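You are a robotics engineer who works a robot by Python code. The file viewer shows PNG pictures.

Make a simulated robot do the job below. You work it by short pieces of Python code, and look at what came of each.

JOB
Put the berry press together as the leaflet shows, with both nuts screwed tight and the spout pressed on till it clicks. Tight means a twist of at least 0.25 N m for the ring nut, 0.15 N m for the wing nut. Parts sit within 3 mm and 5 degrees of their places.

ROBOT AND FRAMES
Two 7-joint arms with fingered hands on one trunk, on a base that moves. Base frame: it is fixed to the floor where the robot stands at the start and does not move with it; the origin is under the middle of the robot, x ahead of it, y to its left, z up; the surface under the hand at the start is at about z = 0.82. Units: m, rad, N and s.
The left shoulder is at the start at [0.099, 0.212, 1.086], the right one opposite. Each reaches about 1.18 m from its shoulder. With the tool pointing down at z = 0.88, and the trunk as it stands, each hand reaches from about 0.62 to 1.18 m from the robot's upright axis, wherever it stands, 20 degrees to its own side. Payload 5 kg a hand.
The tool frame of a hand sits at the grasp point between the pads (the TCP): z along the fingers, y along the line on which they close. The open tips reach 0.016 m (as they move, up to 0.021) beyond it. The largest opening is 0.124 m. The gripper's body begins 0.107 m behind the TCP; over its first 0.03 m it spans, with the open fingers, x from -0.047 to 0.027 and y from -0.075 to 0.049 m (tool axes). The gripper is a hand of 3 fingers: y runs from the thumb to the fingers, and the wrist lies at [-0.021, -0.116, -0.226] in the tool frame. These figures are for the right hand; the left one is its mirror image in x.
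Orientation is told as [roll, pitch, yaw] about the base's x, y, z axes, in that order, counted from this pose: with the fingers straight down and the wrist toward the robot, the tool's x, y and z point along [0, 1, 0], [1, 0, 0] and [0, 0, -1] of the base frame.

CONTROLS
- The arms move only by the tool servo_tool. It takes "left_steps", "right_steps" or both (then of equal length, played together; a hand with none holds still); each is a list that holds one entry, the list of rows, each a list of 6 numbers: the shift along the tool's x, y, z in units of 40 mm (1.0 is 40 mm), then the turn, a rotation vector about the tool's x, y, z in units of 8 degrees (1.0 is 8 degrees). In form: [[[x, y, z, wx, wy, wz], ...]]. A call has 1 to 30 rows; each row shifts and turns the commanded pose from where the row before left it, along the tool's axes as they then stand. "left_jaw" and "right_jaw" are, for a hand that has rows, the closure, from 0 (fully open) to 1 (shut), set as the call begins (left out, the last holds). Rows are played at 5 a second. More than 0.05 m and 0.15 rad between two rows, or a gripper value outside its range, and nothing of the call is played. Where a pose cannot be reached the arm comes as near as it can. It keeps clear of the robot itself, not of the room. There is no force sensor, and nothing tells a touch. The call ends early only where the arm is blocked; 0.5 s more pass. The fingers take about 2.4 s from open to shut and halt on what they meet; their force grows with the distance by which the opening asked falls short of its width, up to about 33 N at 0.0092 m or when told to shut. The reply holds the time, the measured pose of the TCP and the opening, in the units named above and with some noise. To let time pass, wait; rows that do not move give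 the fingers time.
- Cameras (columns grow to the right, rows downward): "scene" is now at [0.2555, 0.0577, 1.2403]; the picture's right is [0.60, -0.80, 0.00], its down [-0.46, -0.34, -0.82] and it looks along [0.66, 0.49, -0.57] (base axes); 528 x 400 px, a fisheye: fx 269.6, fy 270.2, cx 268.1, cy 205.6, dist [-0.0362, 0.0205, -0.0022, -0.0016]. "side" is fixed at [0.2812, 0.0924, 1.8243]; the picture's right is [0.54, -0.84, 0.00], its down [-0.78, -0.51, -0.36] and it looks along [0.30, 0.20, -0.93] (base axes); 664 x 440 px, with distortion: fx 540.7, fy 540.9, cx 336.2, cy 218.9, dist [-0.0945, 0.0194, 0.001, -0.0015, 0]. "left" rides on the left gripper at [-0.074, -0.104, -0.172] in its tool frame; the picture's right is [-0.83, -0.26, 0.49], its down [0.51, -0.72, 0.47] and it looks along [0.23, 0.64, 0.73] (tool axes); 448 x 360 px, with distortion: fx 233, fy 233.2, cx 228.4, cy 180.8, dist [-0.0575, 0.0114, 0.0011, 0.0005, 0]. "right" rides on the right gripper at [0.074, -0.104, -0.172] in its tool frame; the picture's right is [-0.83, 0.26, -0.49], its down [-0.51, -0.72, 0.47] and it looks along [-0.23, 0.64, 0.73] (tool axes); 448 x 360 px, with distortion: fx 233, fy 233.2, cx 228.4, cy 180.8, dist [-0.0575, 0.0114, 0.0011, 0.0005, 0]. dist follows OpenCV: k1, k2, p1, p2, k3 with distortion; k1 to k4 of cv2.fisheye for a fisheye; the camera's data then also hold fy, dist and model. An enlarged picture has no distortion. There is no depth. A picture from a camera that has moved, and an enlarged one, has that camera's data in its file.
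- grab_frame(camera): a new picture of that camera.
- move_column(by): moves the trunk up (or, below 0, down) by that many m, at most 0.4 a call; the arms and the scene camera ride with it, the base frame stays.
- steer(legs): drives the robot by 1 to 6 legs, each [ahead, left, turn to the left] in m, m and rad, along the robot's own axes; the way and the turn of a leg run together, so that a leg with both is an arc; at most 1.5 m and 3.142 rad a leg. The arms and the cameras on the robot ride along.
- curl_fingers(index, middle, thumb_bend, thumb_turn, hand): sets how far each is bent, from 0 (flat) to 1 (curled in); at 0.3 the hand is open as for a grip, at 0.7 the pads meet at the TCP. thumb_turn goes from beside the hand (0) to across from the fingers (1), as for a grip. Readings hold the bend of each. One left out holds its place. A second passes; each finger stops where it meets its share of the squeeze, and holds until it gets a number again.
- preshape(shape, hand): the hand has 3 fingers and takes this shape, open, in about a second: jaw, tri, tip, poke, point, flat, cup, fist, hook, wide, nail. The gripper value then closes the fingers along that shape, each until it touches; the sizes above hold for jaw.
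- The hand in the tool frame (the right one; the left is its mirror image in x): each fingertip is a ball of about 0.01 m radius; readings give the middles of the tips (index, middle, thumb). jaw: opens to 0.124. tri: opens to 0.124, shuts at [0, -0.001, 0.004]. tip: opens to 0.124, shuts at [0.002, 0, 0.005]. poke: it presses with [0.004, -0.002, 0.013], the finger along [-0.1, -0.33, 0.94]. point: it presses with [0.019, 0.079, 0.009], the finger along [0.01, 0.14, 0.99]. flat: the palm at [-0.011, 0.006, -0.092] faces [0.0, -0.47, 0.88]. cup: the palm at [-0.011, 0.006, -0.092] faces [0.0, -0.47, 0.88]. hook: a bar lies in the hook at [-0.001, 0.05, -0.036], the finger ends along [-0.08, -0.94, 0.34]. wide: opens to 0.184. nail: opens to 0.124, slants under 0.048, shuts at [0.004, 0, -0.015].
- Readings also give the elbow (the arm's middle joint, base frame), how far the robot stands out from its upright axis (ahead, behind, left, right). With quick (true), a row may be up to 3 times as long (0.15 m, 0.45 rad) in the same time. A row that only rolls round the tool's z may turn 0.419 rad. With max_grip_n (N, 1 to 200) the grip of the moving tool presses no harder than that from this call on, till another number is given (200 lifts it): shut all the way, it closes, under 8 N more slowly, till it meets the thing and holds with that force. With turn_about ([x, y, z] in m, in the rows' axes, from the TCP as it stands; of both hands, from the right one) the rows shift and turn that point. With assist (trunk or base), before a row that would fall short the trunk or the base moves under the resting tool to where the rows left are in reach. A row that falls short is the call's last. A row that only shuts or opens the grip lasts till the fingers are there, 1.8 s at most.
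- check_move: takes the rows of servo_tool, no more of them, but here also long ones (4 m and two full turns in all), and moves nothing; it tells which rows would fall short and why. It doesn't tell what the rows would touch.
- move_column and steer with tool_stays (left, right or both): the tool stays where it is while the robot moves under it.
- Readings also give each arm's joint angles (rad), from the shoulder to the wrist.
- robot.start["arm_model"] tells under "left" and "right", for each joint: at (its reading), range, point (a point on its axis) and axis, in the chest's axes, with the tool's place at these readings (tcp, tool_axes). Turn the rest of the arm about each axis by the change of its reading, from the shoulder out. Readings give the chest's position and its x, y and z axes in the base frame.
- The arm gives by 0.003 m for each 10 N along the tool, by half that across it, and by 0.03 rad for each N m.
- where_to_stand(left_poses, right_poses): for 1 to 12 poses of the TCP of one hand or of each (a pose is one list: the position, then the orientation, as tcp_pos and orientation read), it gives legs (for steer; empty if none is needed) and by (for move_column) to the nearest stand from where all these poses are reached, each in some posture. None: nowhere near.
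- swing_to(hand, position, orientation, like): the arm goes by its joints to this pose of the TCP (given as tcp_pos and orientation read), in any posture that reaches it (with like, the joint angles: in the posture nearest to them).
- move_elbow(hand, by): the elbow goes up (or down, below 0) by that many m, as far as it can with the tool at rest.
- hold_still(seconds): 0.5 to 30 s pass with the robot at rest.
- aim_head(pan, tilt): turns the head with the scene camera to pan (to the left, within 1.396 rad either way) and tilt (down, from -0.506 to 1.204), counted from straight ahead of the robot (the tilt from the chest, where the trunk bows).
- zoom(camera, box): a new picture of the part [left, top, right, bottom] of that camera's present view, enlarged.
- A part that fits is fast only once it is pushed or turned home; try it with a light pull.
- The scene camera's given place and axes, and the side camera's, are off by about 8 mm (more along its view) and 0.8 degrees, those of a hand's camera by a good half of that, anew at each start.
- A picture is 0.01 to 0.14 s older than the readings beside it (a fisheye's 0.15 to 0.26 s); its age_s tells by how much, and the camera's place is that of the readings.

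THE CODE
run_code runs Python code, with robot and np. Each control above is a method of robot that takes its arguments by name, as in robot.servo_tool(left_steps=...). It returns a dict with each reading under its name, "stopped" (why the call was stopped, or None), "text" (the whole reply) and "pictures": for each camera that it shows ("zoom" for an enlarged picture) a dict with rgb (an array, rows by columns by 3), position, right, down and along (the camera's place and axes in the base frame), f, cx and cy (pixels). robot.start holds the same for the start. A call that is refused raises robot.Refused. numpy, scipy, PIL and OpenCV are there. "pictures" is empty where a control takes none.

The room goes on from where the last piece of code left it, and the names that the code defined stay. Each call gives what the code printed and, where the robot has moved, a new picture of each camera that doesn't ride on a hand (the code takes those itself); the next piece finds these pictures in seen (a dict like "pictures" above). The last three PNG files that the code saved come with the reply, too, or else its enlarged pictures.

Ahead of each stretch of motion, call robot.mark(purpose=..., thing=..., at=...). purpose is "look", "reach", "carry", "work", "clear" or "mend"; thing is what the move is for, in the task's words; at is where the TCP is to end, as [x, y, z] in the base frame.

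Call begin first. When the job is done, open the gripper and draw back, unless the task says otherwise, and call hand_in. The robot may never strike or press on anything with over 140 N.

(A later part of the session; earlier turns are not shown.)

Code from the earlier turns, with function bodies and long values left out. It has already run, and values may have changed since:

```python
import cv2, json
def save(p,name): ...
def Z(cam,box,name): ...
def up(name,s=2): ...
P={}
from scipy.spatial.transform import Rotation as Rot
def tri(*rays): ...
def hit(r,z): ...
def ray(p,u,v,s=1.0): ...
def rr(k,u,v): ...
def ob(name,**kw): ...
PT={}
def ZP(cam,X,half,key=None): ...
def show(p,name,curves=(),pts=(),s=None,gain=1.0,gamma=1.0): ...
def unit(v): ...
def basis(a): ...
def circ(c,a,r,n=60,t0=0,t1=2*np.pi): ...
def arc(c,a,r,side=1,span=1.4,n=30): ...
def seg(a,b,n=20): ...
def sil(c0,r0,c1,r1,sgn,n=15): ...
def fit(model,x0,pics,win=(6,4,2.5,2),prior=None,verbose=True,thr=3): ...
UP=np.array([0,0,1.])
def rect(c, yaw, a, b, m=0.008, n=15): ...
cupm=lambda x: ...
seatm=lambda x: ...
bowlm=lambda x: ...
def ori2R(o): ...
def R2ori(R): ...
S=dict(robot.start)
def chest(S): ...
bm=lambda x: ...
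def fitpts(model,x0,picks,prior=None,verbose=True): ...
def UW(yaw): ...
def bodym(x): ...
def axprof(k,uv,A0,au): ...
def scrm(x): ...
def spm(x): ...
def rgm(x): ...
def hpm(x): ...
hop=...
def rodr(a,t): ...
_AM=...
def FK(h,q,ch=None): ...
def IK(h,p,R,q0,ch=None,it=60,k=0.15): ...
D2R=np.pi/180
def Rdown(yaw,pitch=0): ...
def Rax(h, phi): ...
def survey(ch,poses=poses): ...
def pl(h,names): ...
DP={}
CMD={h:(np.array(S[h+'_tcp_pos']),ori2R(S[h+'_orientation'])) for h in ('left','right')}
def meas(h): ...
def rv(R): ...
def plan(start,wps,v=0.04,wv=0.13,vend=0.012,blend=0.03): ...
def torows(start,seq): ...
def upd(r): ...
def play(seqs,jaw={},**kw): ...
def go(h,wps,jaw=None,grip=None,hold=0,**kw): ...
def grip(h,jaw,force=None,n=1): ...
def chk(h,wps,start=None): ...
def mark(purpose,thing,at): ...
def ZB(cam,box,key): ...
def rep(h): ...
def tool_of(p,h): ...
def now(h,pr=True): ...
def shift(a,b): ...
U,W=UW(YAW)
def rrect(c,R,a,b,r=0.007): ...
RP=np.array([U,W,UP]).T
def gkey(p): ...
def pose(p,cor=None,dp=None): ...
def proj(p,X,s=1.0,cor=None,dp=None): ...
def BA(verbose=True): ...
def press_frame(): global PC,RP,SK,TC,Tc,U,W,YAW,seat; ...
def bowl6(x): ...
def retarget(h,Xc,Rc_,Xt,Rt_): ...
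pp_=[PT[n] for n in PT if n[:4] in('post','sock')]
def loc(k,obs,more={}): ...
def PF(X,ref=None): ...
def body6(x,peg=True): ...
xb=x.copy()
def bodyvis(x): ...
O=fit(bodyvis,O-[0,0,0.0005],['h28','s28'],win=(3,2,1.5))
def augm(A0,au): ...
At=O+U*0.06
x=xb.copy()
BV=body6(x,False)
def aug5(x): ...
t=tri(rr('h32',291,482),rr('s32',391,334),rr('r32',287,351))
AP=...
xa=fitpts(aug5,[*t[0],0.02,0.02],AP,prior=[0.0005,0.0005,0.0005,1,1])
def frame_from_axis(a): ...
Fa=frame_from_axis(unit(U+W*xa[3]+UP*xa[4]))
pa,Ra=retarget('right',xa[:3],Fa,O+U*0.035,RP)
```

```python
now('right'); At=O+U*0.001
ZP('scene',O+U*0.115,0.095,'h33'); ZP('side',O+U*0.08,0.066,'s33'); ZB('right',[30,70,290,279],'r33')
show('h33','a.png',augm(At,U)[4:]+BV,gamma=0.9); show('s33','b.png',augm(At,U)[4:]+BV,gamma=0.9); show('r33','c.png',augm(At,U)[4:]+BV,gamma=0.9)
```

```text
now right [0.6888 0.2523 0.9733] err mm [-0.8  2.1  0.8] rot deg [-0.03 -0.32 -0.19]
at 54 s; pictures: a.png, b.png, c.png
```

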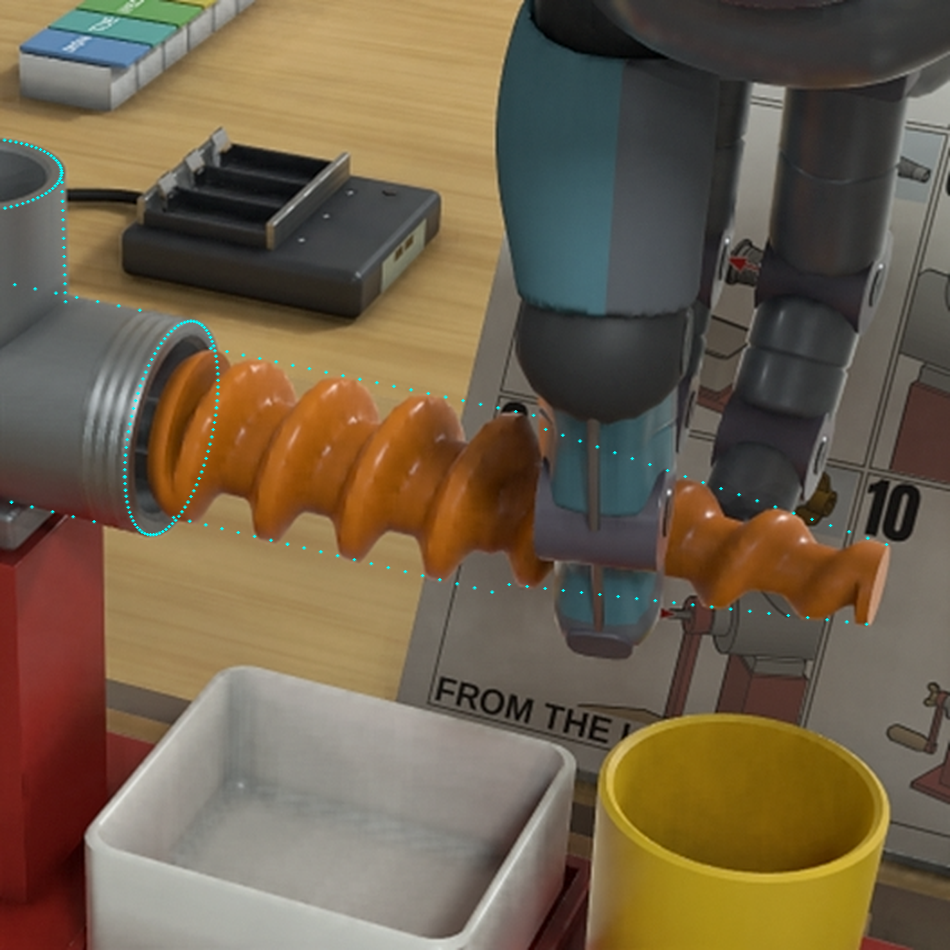

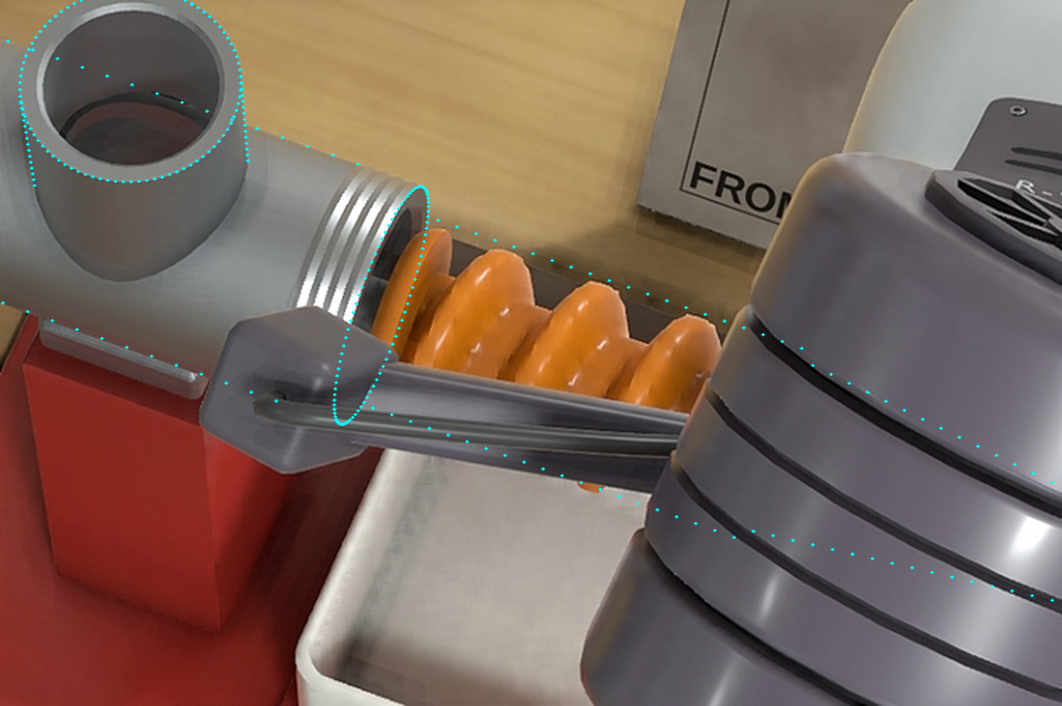

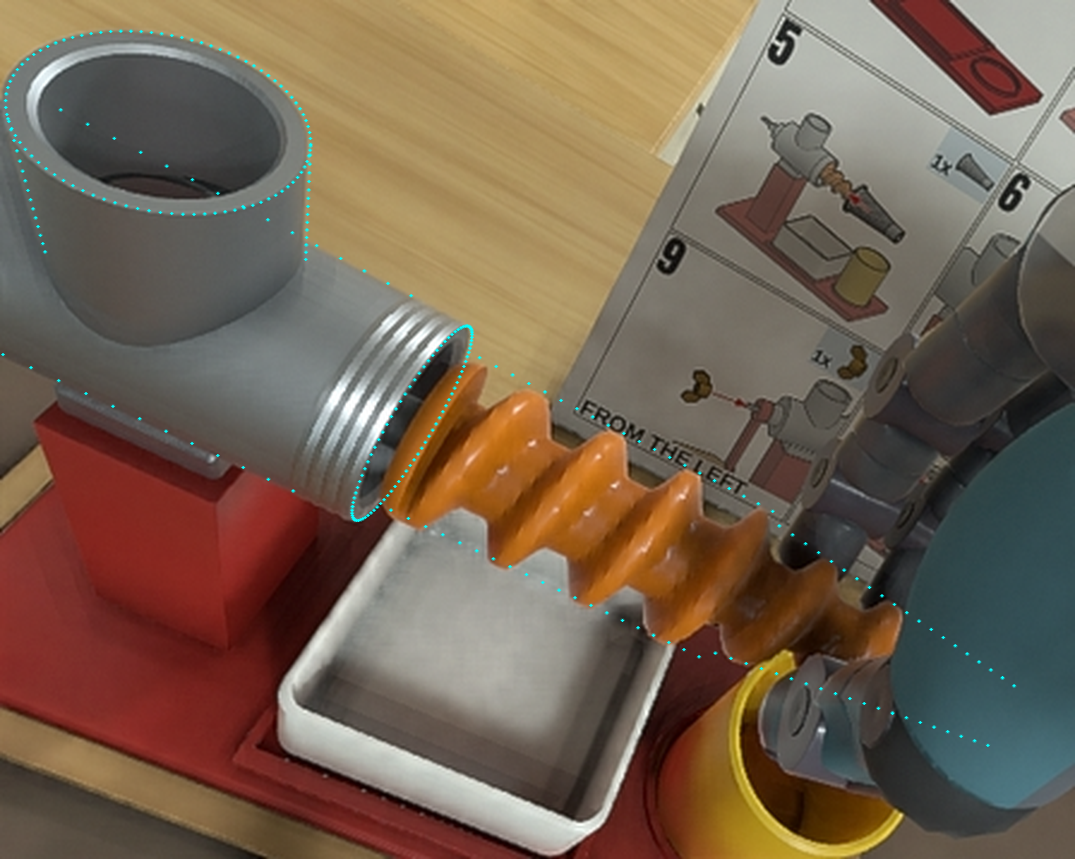

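```python
def refit_cam(k,curves,win=(4,3,2)):
    """per-picture pose correction from known static curves"""
    p=P[k]; g=gkey(p); pri=np.array([6,6,6,6,6,6])*1e-4 if p['cam'] in('scene','side') else np.array([10,10,10,20,20,20])*1e-4
    def m(x): DP[g]=x; return curves
    # cur() evaluates the model first, so DP is set before projecting
    x=fit(lambda x,pp=None:m(np.array(x)),np.zeros(6),[k],win=win,prior=pri,verbose=False); DP[g]=x; print('cam',k,np.round(x*1000,1))
def bodyvis2(c):
    u,w,z=RP.T; L=lambda a,b,h:c+u*a+w*b+z*h
    return [circ(L(0,0,0.0502),z,0.02,60),sil(L(0.022,0,0),0.0235,L(0.033,0,0),0.0235,1,6),sil(L(0.022,0,0),0.0235,L(0.033,0,0),0.0235,-1,6),seg(PT['post_FL'],PT['post_FR'],15),seg(PT['post_FL'],PT['post_FL']-UP*0.08,15)]
refit_cam('r33',bodyvis2(O))
AP={'h33':[(210,351),(258,361),(342,378),(432,396),(194,519),(268,540),(352,560),(438,578),(790,511),(720,607),(817,618),(690,482)],
 's33':[(440,229),(505,250),(600,282),(700,317),(592,492)],
 'r33':[(476,364),(535,391),(615,433),(692,472),(405,524),(503,567),(584,603),(668,643),(738,663),(897,606)]}
xa=fitpts(aug5,[*(O+U*0.001),0.0,0.0],AP,prior=[0.003,0.003,0.003,1,1]); aa=unit(U+W*xa[3]+UP*xa[4]); print(PF(xa[:3]),PF(xa[:3]+aa*0.052),PF(xa[:3]+aa*0.153),xa[3:]/D2R)
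```

```text
cam r33 [ 0.3 -0.3  0.1 -0.7  0.9 -0.5]
fitpts [ 0.6586  0.4038  0.9688  0.0219 -0.0101] res [ 1.7  1.8  1.5  1.  -4.7 -0.9 -0.3 -2.1 -1.3 -0.5 -0.   2.9  1.5  0.8  0.9  2.3  2.5  1.2 -1.5 -0.3 -0.4 -0.8 -2.3 -3.2 -1.6  1.4 -0.9 -1.   0.   0.3  0.
 -0. ]
[ 0.3 -2.8  1. ] [52.3 -1.7  0.5] [153.3   0.6  -0.5] [ 1.2563 -0.5779]
at 54 s; pictures: none, as the robot has not moved
```

```python
pa,Ra=retarget('right',xa[:3]-[0,0,0.0003],frame_from_axis(unit(U+W*xa[3]+UP*xa[4]*0.6)),O+U*(-0.001),RP)
mark('work','auger',pa-U*0.076)
go('right',[(pa,Ra),(pa-U*0.068,Ra)],v=0.008,wv=0.025,vend=0.004,blend=0.0,hold=1)
```

```text
right t 56.4 tcp [0.6764 0.3198 0.9725] err mm [ 0.5  1.6 -0.2] rot deg [ 0.09 -0.06  0.11] w 0.0163 q [2.395, -0.009, -1.529, 1.641, 1.121, -1.518, 1.531] elbow [0.5673, -0.1707, 1.1798] chest [0.083, 0.0008, 1.0963] [-0.0034, -0.0049, 0.0] stopped None
at 56 s; pictures: scene, side
```

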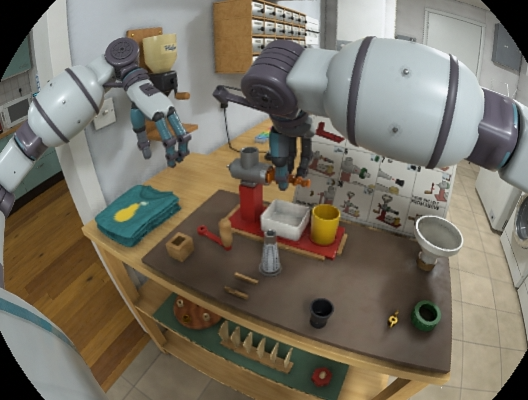

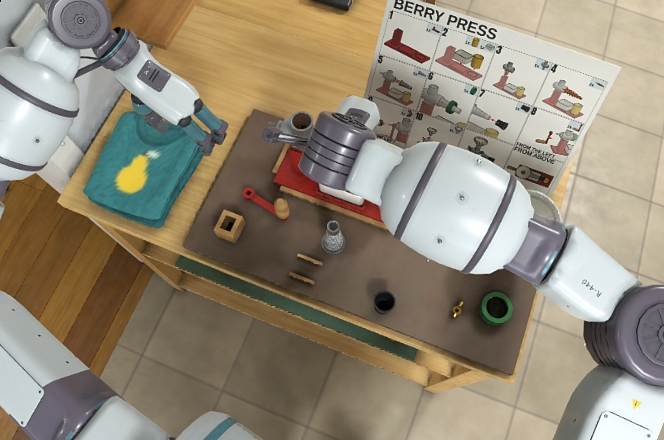

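```python
now('right')
ZP('scene',O+U*0.02,0.11,'h34'); ZP('side',O-U*0.03,0.062,'s34'); ZB('right',[30,70,290,279],'r34')
show('h34','a.png',gamma=0.9); show('s34','b.png',gamma=0.9); show('r34','c.png',gamma=0.9)
```

```text
now right [0.6746 0.3193 0.9731] err mm [-1.3  1.1  0.4] rot deg [ 0.19 -0.3   0.18]
at 56 s; pictures: a.png, b.png, c.png
```

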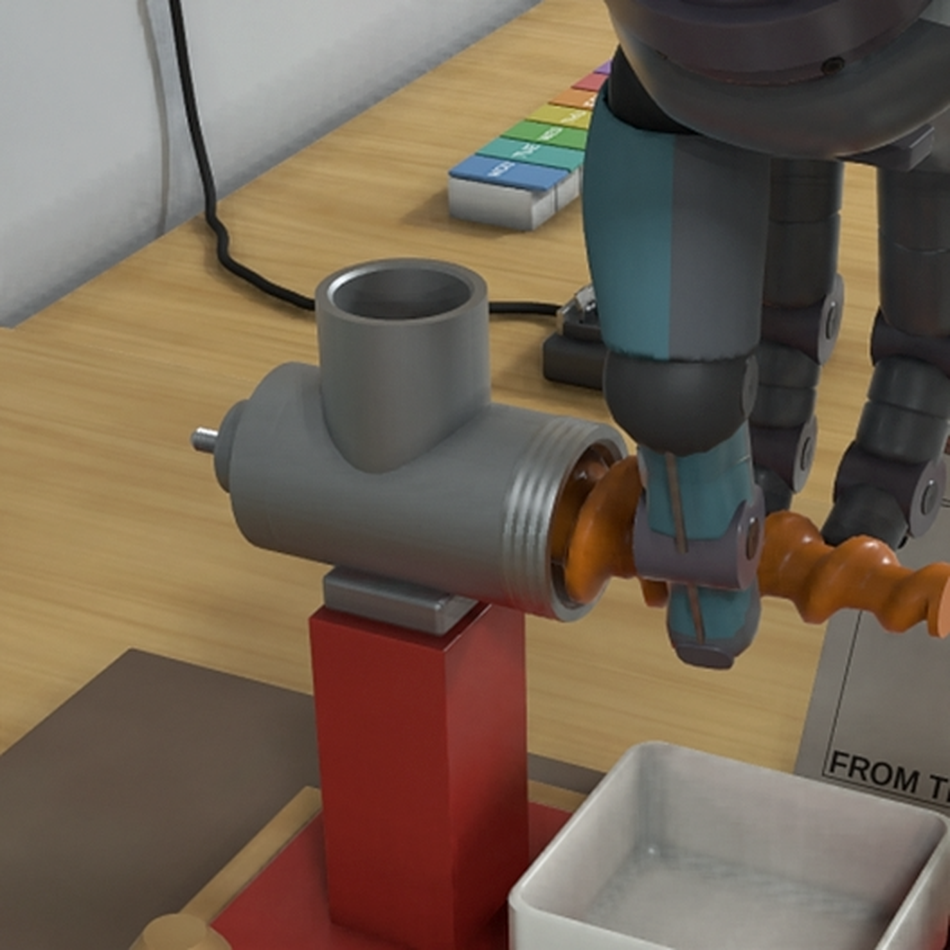

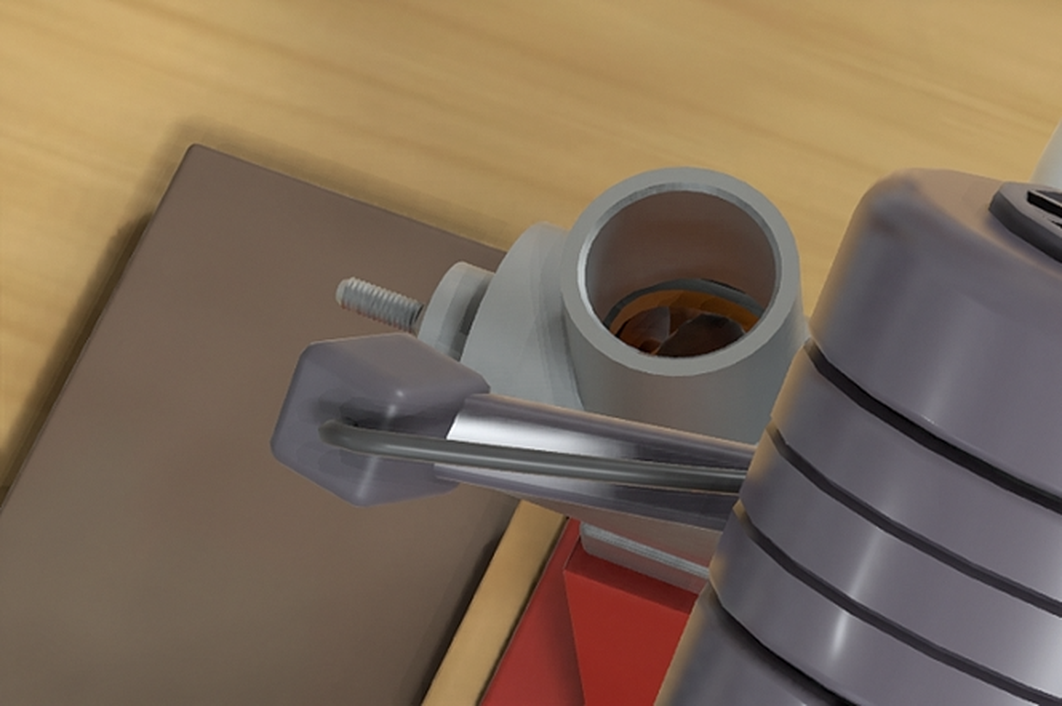

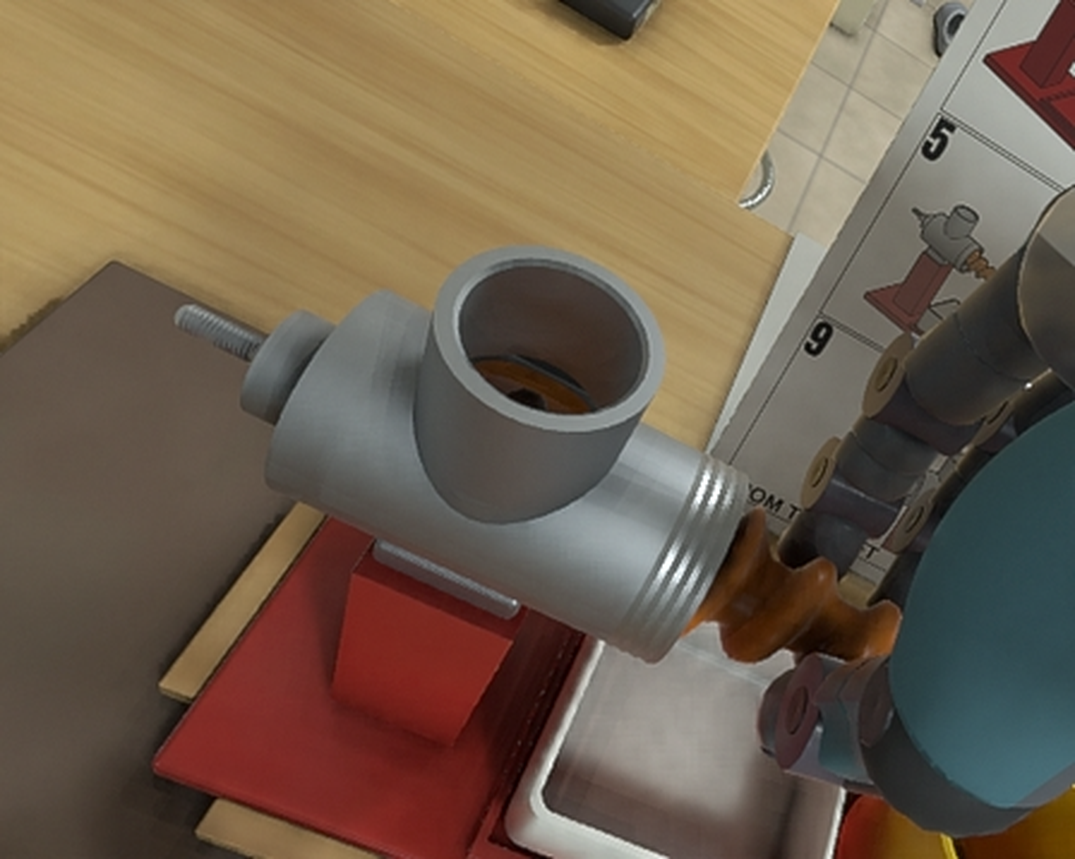

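```python
def axpt(k,uv,A=None):
    return axprof(k,uv,O if A is None else A,U)
print('tip',axpt('s34',(338,291)),axpt('r34',(176,317)),axpt('h34',(192,437)))
pa,Ra=CMD['right']
go('right',[(pa-U*0.0155,Ra)],v=0.004,vend=0.003,hold=2)
now('right')
ZP('scene',O+U*0.0,0.10,'h35'); ZB('right',[30,70,290,279],'r35')
show('h35','a.png',gamma=0.9); show('r35','b.png',gamma=0.9)
```

```text
tip (np.float64(-0.0694), np.float64(0.0001)) (np.float64(-0.0693), np.float64(0.002)) (np.float64(-0.0641), np.float64(0.0007))
right t 57.7 tcp [0.676  0.3296 0.9739] err mm [ 3.  -3.9  1.2] rot deg [-0.02 -0.14  0.05] w 0.016 q [2.386, -0.037, -1.534, 1.611, 1.115, -1.518, 1.531] elbow [0.5648, -0.1562, 1.1791] chest [0.0827, -0.0014, 1.1022] [-0.0034, -0.005, 0.0] stopped None
now right [0.6754 0.329  0.9737] err mm [ 2.4 -4.4  1. ] rot deg [ 0.08 -0.26  0.06]
at 58 s; pictures: scene, side, a.png, b.png
```

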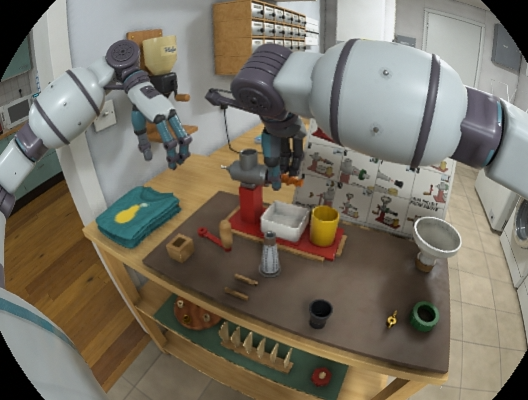

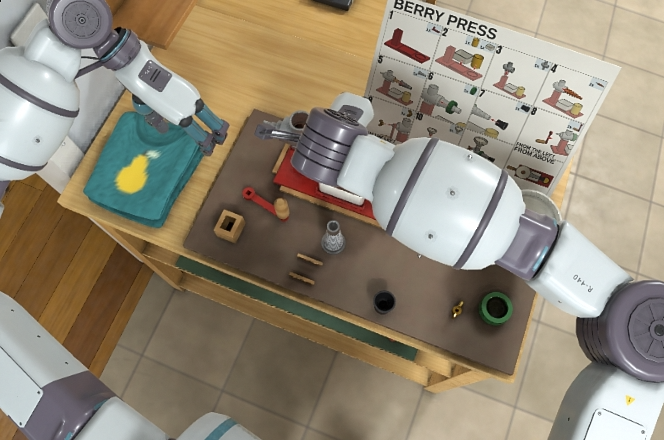

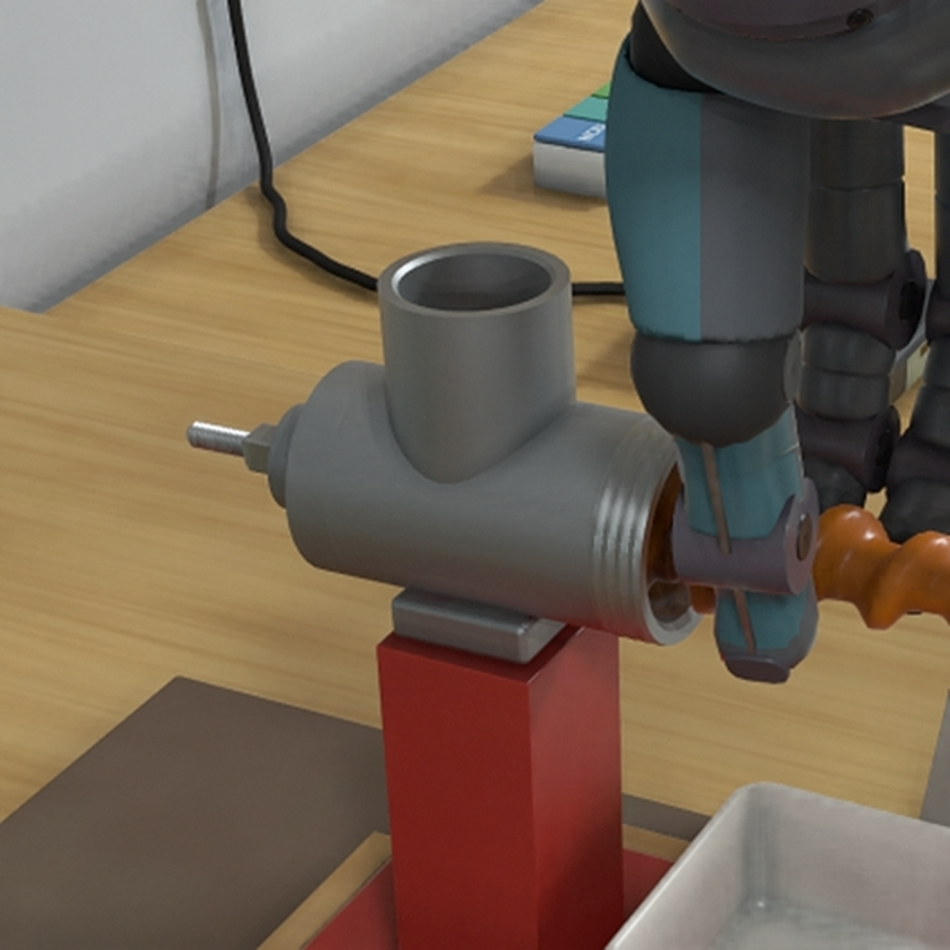

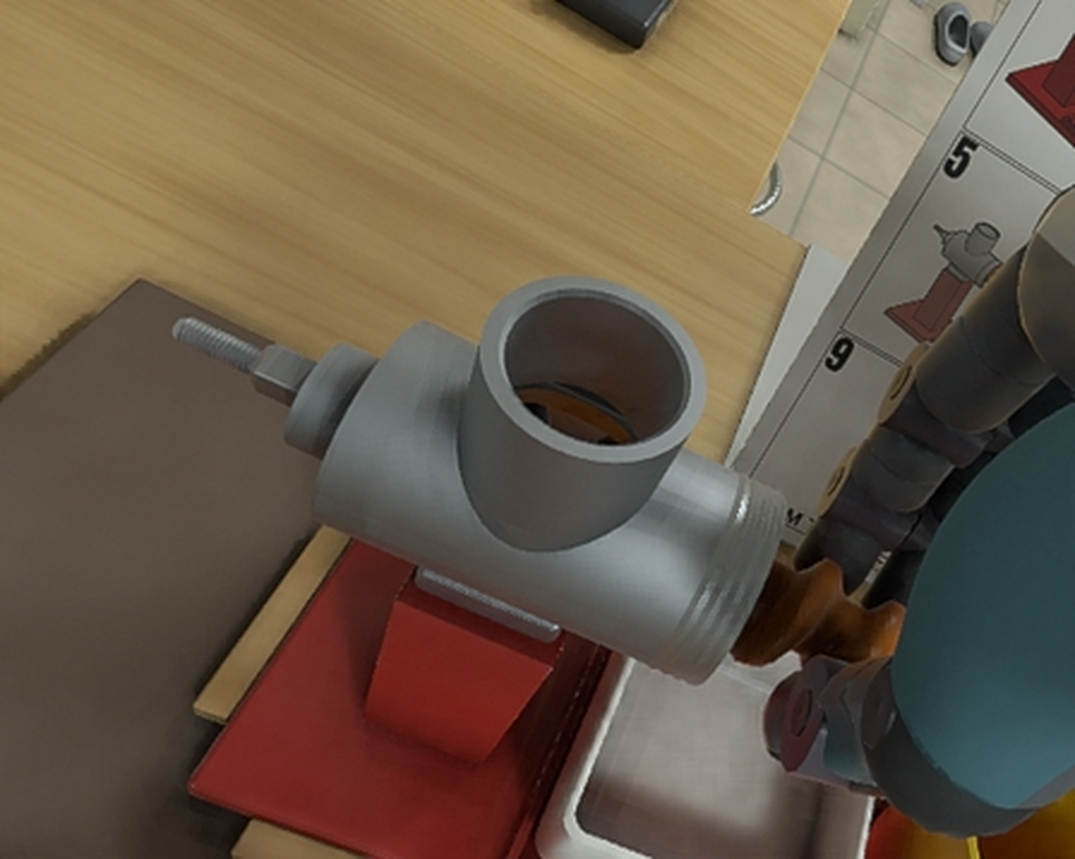

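```python
refit_cam('r35',bodyvis2(O)[:1]+bodyvis2(O)[3:])
print('tip',axpt('r35',(174,327)),'sq start',axpt('r35',(258,360)),'boss',axpt('r35',(303,385)))
ZP('right',O+U*0.055+W*0.015,0.03,'r36'); show('r36','a.png',gamma=0.7)
p=ZB('side',[185,120,365,240],'tmp'); show('tmp','b.png',pts=[PT[n] for n in PT]+[PT['cleatF_R']])
pt,Rt=now('right'); print([PF(pt+Rt@np.array(t)) for t in S['right_fingertips']])
```

```text
cam r35 [  1.8   0.3   1.1  -0.2 -11.3   4.2]
tip (np.float64(-0.0779), np.float64(0.0012)) sq start (np.float64(-0.0617), np.float64(-0.0001)) boss (np.float64(-0.0521), np.float64(0.0005))
now right [0.6754 0.329  0.9737] err mm [ 2.4 -4.4  1. ] rot deg [ 0.08 -0.26  0.06]
[array([70.5, 18.3,  2. ]), array([92.2, 16.1,  0.3]), array([ 75.7, -20.7,   1.5])]
at 58 s; pictures: a.png, b.png
```

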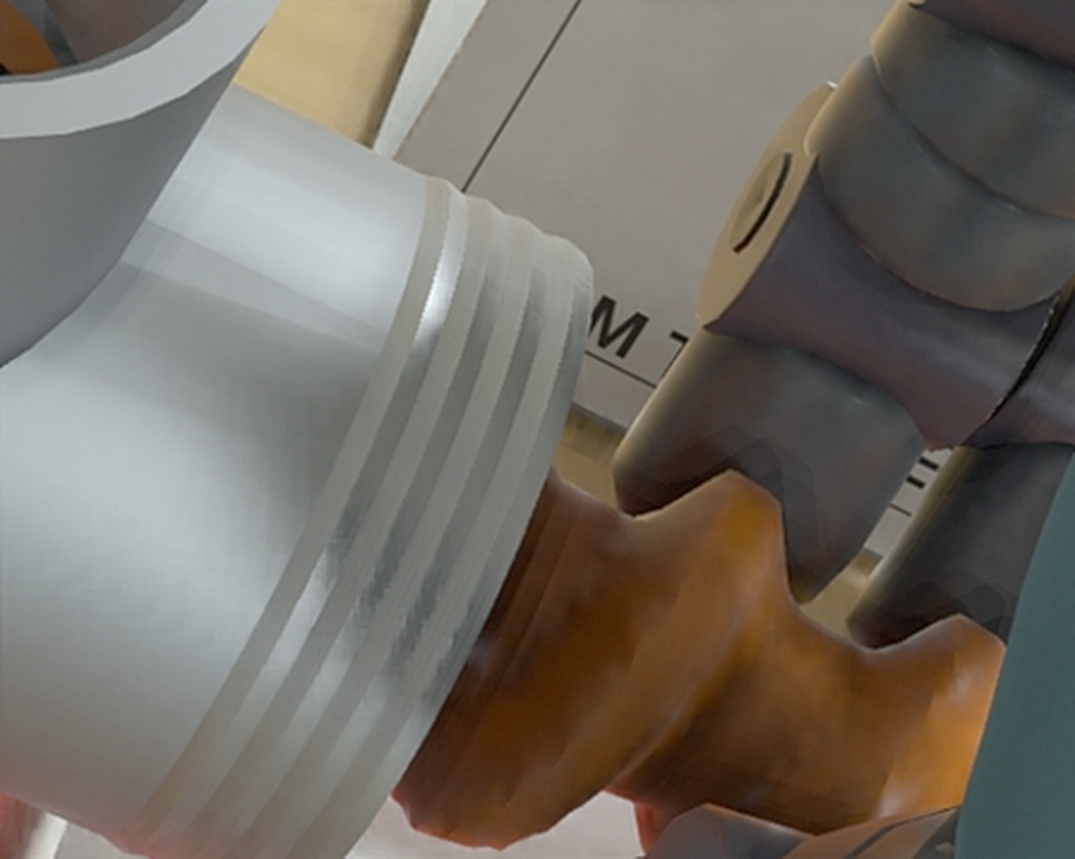

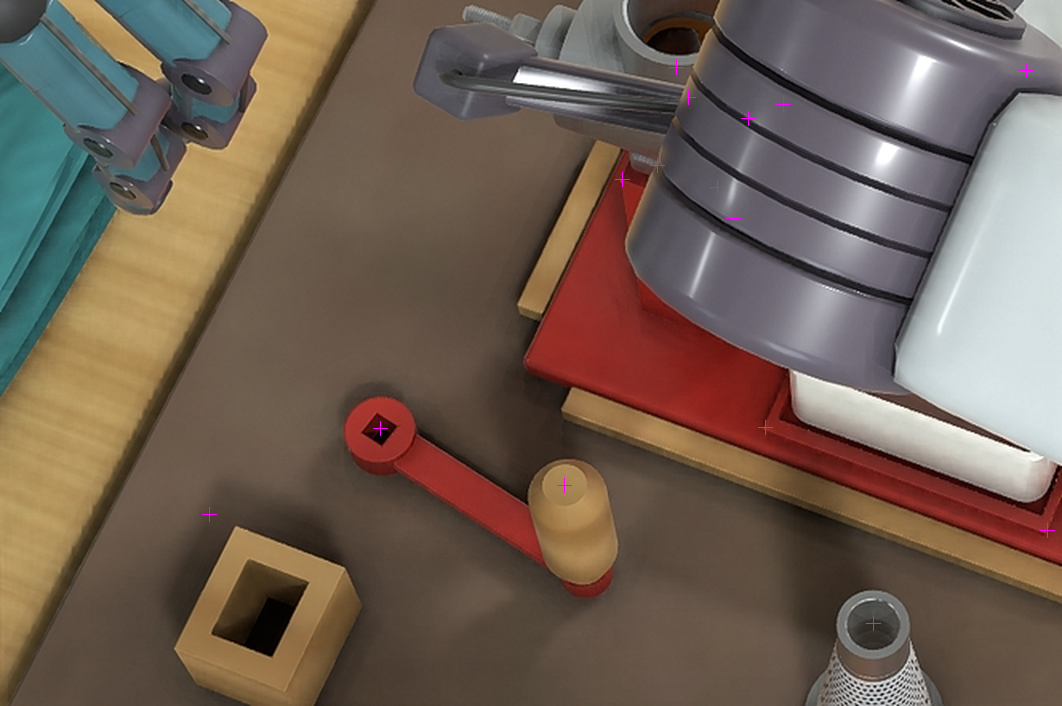

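```python
g=seen['side']
def ray_raw(g,cam,u,v):
    K=np.array([[g['f'],0,g['cx']],[0,g['fy'],g['cy']],[0,0,1.]]); x,y=cv2.undistortPoints(np.array([[[u,v]]],float),K,np.array(g['dist'],float))[0,0]
    o,R=pose(dict(g,cam=cam)); d=R@np.array([x,y,1]); return o,unit(d)
for uv in ((514,380),(58,203),(587,150)): X=hit(ray_raw(g,'side',*uv),0.822); print(uv,X,PF(X))
hop=fitpts(hpm,hop,{'s3':[(710,101),(590,205),(735,348),(820,315),(582,220),(725,360)],'h3':[(520,128),(435,175),(660,305),(747,260),(640,160),(650,331),(426,195)],'r1':[(790,308),(952,500),(755,684),(597,500)]}); print(PF(hop[:3]))
ch0=chest(robot.start)
def selfmotion(h,p,R,q0,n=60,step=0.06):
    q,e,m,pts=IK(h,p,R,q0,ch0); rng=_AM[h][5]; out=[(q,pts)]
    for sg in (1,-1):
        qq=q.copy(); prev=None
        for i in range(n):
            pp,RR,pts,axs=FK(h,qq,ch0); J=np.vstack([np.cross(axs,pp-pts).T,0.3*axs.T]); v=np.linalg.svd(J)[2][-1]
            if prev is None: v=v*sg*np.sign(v[np.argmax(np.abs(v))])
            elif v@prev<0: v=-v
            prev=v; qq,e,m,pts=IK(h,p,R,qq+v*step*2,ch0,it=4,k=0)
            if e>0.002: break
            out.append((qq,pts)) if sg>0 else out.insert(0,(qq,pts))
    return out
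def marg(h,q): rng=_AM[h][5]; return np.minimum(q-rng[:,0],rng[:,1]-q)
for phi in (0,30,60,90,120,150):
    sm=selfmotion('right',O+U*0.06,Rax('right',phi),[1.9,0.15,-1.2,1.7,1.2,-1.1,2.2]); print('phi',phi,'wrist',np.round(sm[0][1][5],3))
    for q,pts in sm[::max(1,len(sm)//7)]: print('   elbow',np.round(pts[3],2),'q',np.round(q,2),'margin %.2f j%d'%(marg('right',q).min(),marg('right',q).argmin()+1))
```

```text
(514, 380) [ 0.5154 -0.1417  0.822 ] [ 509.3 -245.9 -145.7]
(58, 203) [0.3256 0.7971 0.822 ] [-448.5 -256.  -145.7]
(587, 150) [ 1.0232 -0.0677  0.822 ] [ 531.9  266.8 -145.7]
fitpts [ 0.7603 -0.0178  0.9238  0.058   0.0151] res [ 0.7  0.2 -1.1 -2.4 -1.4  0.5  0.5  0.4  1.2  0.4 -0.5  0.5 -1.9  1.3 -0.5  1.5  0.1]
[433.5  18.  -43.9]
phi 0 wrist [0.601 0.103 0.946]
   elbow [ 0.28 -0.03  0.68] q [ 0.96 -0.36 -0.42  1.86  0.72 -0.99  0.92] margin 0.05 j2
   elbow [ 0.32 -0.11  0.67] q [ 1.07 -0.17 -0.57  1.86  0.74 -0.84  1.13] margin 0.23 j2
   elbow [ 0.37 -0.18  0.69] q [ 1.18 -0.02 -0.71  1.86  0.72 -0.7   1.35] margin 0.38 j2
   elbow [ 0.42 -0.23  0.73] q [ 1.3   0.1  -0.86  1.86  0.66 -0.58  1.59] margin 0.51 j2
   elbow [ 0.45 -0.27  0.77] q [ 1.42  0.19 -1.    1.86  0.54 -0.49  1.85] margin 0.59 j2
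   elbow [ 0.48 -0.3   0.81] q [ 1.54  0.25 -1.13  1.86  0.39 -0.43  2.12] margin 0.65 j2
   elbow [ 0.5  -0.32  0.85] q [ 1.64  0.29 -1.25  1.86  0.22 -0.4   2.39] margin 0.62 j7
   elbow [ 0.52 -0.33  0.88] q [ 1.74  0.32 -1.36  1.86  0.04 -0.38  2.66] margin 0.34 j7
   elbow [ 0.53 -0.33  0.92] q [ 1.83  0.33 -1.47  1.86 -0.14 -0.39  2.93] margin 0.07 j7
phi 30 wrist [0.606 0.103 1.007]
   elbow [ 0.31 -0.02  0.7 ] q [ 1.05 -0.39 -0.41  1.88  0.56 -1.36  1.48] margin 0.01 j2
   elbow [ 0.36 -0.1   0.7 ] q [ 1.15 -0.21 -0.55  1.88  0.66 -1.23  1.67] margin 0.20 j2
   elbow [ 0.41 -0.17  0.72] q [ 1.28 -0.04 -0.7   1.88  0.73 -1.09  1.86] margin 0.37 j2
   elbow [ 0.46 -0.24  0.77] q [ 1.42  0.11 -0.87  1.88  0.77 -0.94  2.05] margin 0.51 j2
   elbow [ 0.49 -0.28  0.82] q [ 1.58  0.22 -1.05  1.88  0.79 -0.79  2.24] margin 0.62 j2
   elbow [ 0.53 -0.32  0.89] q [ 1.75  0.29 -1.24  1.88  0.76 -0.66  2.44] margin 0.56 j7
   elbow [ 0.55 -0.33  0.96] q [ 1.91  0.33 -1.42  1.88  0.68 -0.55  2.67] margin 0.33 j7
   elbow [ 0.56 -0.34  1.02] q [ 2.05  0.34 -1.58  1.88  0.56 -0.46  2.92] margin 0.08 j7
phi 60 wrist [0.64  0.11  1.057]
   elbow [ 0.54 -0.26  1.27] q [ 2.65  0.17 -2.15  1.8   2.86 -0.01  1.6 ] margin 0.00 j5
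   elbow [ 0.54 -0.26  1.27] q [ 2.64  0.17 -2.14  1.8   2.36 -0.01  2.09] margin 0.33 j1
   elbow [ 0.54 -0.27  1.26] q [ 2.62  0.18 -2.12  1.8   1.85 -0.03  2.59] margin 0.34 j1
   elbow [ 0.56 -0.31  1.16] q [ 2.38  0.29 -1.84  1.8   1.49 -0.31  2.75] margin 0.25 j7
   elbow [ 0.56 -0.32  1.  ] q [ 2.01  0.3  -1.41  1.8   1.32 -0.69  2.62] margin 0.38 j7
   elbow [ 0.52 -0.26  0.85] q [ 1.65  0.17 -1.    1.8   1.14 -1.07  2.45] margin 0.55 j7
   elbow [ 0.44 -0.14  0.75] q [ 1.37 -0.1  -0.64  1.8   0.91 -1.43  2.22] margin 0.30 j2
phi 90 wrist [0.694 0.12  1.083]
   elbow [ 0.55 -0.27  1.25] q [ 2.58  0.18 -2.05  1.64  2.86 -0.47  1.98] margin 0.00 j5
   elbow [ 0.56 -0.29  1.2 ] q [ 2.47  0.22 -1.91  1.64  2.55 -0.52  2.22] margin 0.31 j5
   elbow [ 0.57 -0.3   1.13] q [ 2.32  0.26 -1.72  1.64  2.22 -0.63  2.44] margin 0.57 j7
   elbow [ 0.57 -0.3   1.05] q [ 2.12  0.27 -1.48  1.64  1.94 -0.81  2.58] margin 0.42 j7
   elbow [ 0.56 -0.28  0.96] q [ 1.91  0.22 -1.21  1.64  1.7  -1.03  2.65] margin 0.35 j7
   elbow [ 0.53 -0.24  0.88] q [ 1.71  0.11 -0.95  1.64  1.48 -1.28  2.66] margin 0.34 j7
   elbow [ 0.49 -0.17  0.81] q [ 1.53 -0.05 -0.7   1.64  1.27 -1.53  2.61] margin 0.35 j2
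   elbow [ 0.44 -0.08  0.78] q [ 1.4  -0.25 -0.48  1.64  1.04 -1.76  2.5 ] margin 0.15 j2
phi 120 wrist [0.754 0.132 1.079]
   elbow [ 0.44 -0.02  0.81] q [ 1.43 -0.39 -0.3   1.44  1.15 -2.    2.83] margin 0.01 j6
   elbow [ 0.47 -0.08  0.81] q [ 1.5  -0.24 -0.47  1.44  1.35 -1.84  2.89] margin 0.12 j7
   elbow [ 0.5  -0.14  0.84] q [ 1.59 -0.1  -0.66  1.44  1.55 -1.66  2.91] margin 0.09 j7
   elbow [ 0.53 -0.19  0.88] q [ 1.7   0.01 -0.85  1.44  1.73 -1.49  2.9 ] margin 0.11 j7
   elbow [ 0.55 -0.23  0.93] q [ 1.83  0.11 -1.05  1.44  1.92 -1.32  2.85] margin 0.15 j7
   elbow [ 0.57 -0.26  0.98] q [ 1.96  0.17 -1.25  1.44  2.12 -1.18  2.78] margin 0.22 j7
   elbow [ 0.57 -0.27  1.04] q [ 2.11  0.2  -1.45  1.44  2.33 -1.06  2.67] margin 0.33 j7
   elbow [ 0.57 -0.27  1.1 ] q [ 2.24  0.2  -1.64  1.44  2.55 -0.96  2.55] margin 0.31 j5
   elbow [ 0.57 -0.26  1.16] q [ 2.37  0.18 -1.82  1.44  2.78 -0.9   2.4 ] margin 0.08 j5
phi 150 wrist [0.803 0.141 1.044]
   elbow [ 0.57 -0.23  0.98] q [ 1.95  0.1  -1.26  1.25  2.44 -1.33  2.98] margin 0.02 j7
   elbow [ 0.57 -0.23  1.  ] q [ 1.99  0.11 -1.33  1.25  2.52 -1.31  2.94] margin 0.06 j7
   elbow [ 0.57 -0.24  1.01] q [ 2.04  0.12 -1.4   1.25  2.59 -1.28  2.9 ] margin 0.10 j7
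   elbow [ 0.58 -0.24  1.03] q [ 2.08  0.13 -1.47  1.25  2.66 -1.26  2.86] margin 0.14 j7
   elbow [ 0.58 -0.24  1.05] q [ 2.12  0.13 -1.54  1.25  2.74 -1.24  2.81] margin 0.12 j5
   elbow [ 0.58 -0.24  1.07] q [ 2.16  0.13 -1.61  1.25  2.81 -1.22  2.77] margin 0.05 j5
at 58 s; pictures: none, as the robot has not moved
```

```python
pl_,Rl_=CMD['left']
ZP('scene',pl_+[0,0,0.05],0.1,'h37'); ZP('side',pl_+[0,0,0.05],0.075,'s37')
def toolgrid(p,R,x):
    cs=[]
    for y in (0,0.05): cs.append(seg(p+R@[x,y,0.02],p+R@[x,y,-0.16],37))
    for z in (0,-0.05,-0.1,-0.15): cs.append(seg(p+R@[x,-0.06,z],p+R@[x,0.07,z],27))
    return cs
show('h37','a.png',toolgrid(pl_,Rl_,-0.009)); show('s37','b.png',toolgrid(pl_,Rl_,-0.009))
print(S['left_fingertips'],S['left_bend'])
```

```text
[[-0.009, 0.0449, 0.0061], [0.0158, 0.045, 0.0056], [-0.0004, -0.0464, 0.0041]] [0.47, 0.47, 0.47, 1.0]
at 58 s; pictures: a.png, b.png
```

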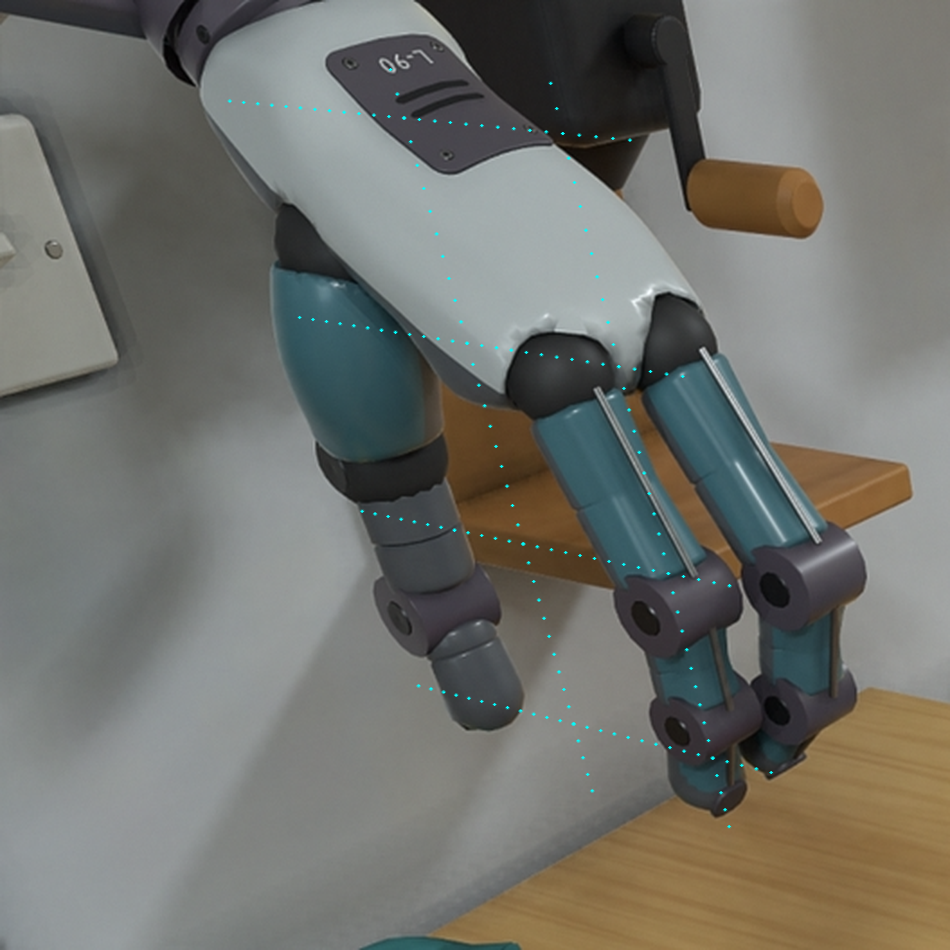

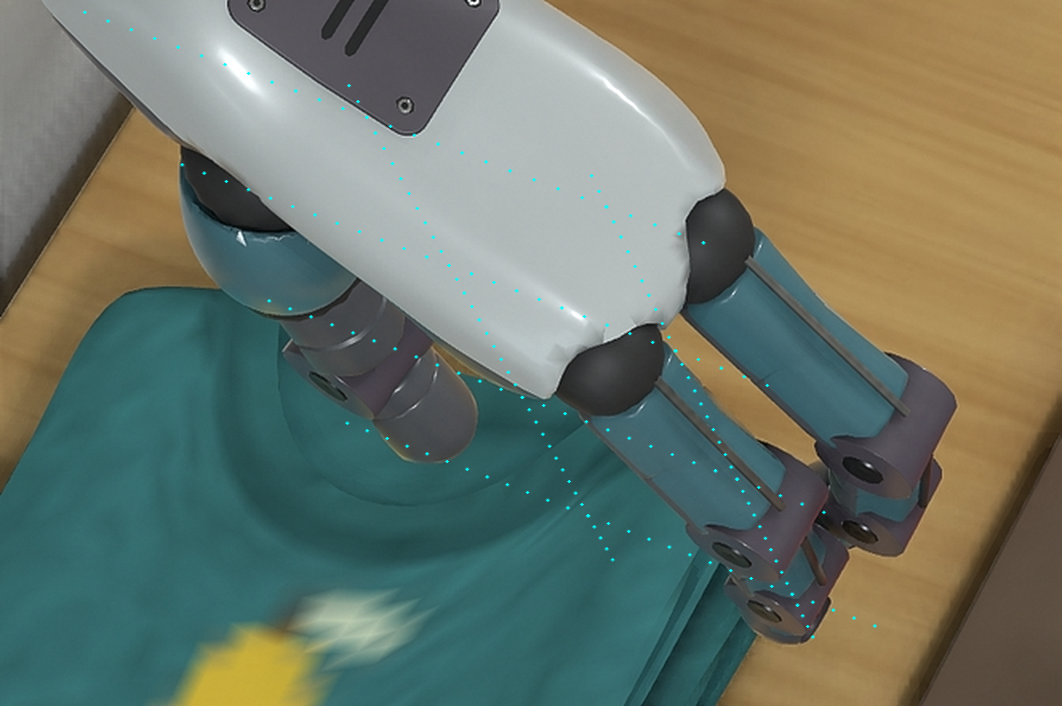

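```python
for n,a,b in (('idx MCP',(562,378),(610,372)),('mid MCP',(668,340),(708,250)),('idx pin1',(646,618),(731,555)),('mid pin1',(774,589),(862,467)),('idx pin2',(679,732),(765,612)),('mid pin2',(779,711),(859,532)),('thumb pin',(400,621),(324,383)),('thumb tip',(485,690),(428,417)),('plate screw',(447,156),(404,104)),('plate screw2',(350,63),(256,3)),('mid tendon',(816,540),(908,413))):
    x,e=tri(rr('h37',*a),rr('s37',*b)); print(n,np.round(Rl_.T@(x-pl_)*1000,1),e)
D=np.linalg.norm(pose(P['h37'])[0]-pl_-[0,0,0.07]); print('mm/px',D/P['h37']['f']/1.8*1000)
```

```text
idx MCP [-17.2  39.7 -98.1] [0.0001, 0.0001]
mid MCP [  12.8   45.1 -100.4] [0.0006, 0.0006]
idx pin1 [-22.7  54.3 -43.8] [0.0001, 0.0001]
mid pin1 [  5.7  69.7 -44. ] [0.0002, 0.0002]
idx pin2 [-19.6  52.3 -12.1] [0.0001, 0.0001]
mid pin2 [ 6.6 60.7 -8.9] [0.0002, 0.0002]
thumb pin [ -9.9 -57.7 -19.7] [0.0001, 0.0001]
thumb tip [  0.3 -45.4   2.4] [0.0003, 0.0003]
plate screw [   0.7   -1.1 -140.3] [0.0001, 0.0001]
plate screw2 [   0.6  -25.5 -158.7] [0.0001, 0.0001]
mid tendon [ 15.9  77.2 -54.6] [0.0004, 0.0004]
mm/px 0.29252856408559946
at 58 s; pictures: none, as the robot has not moved
```

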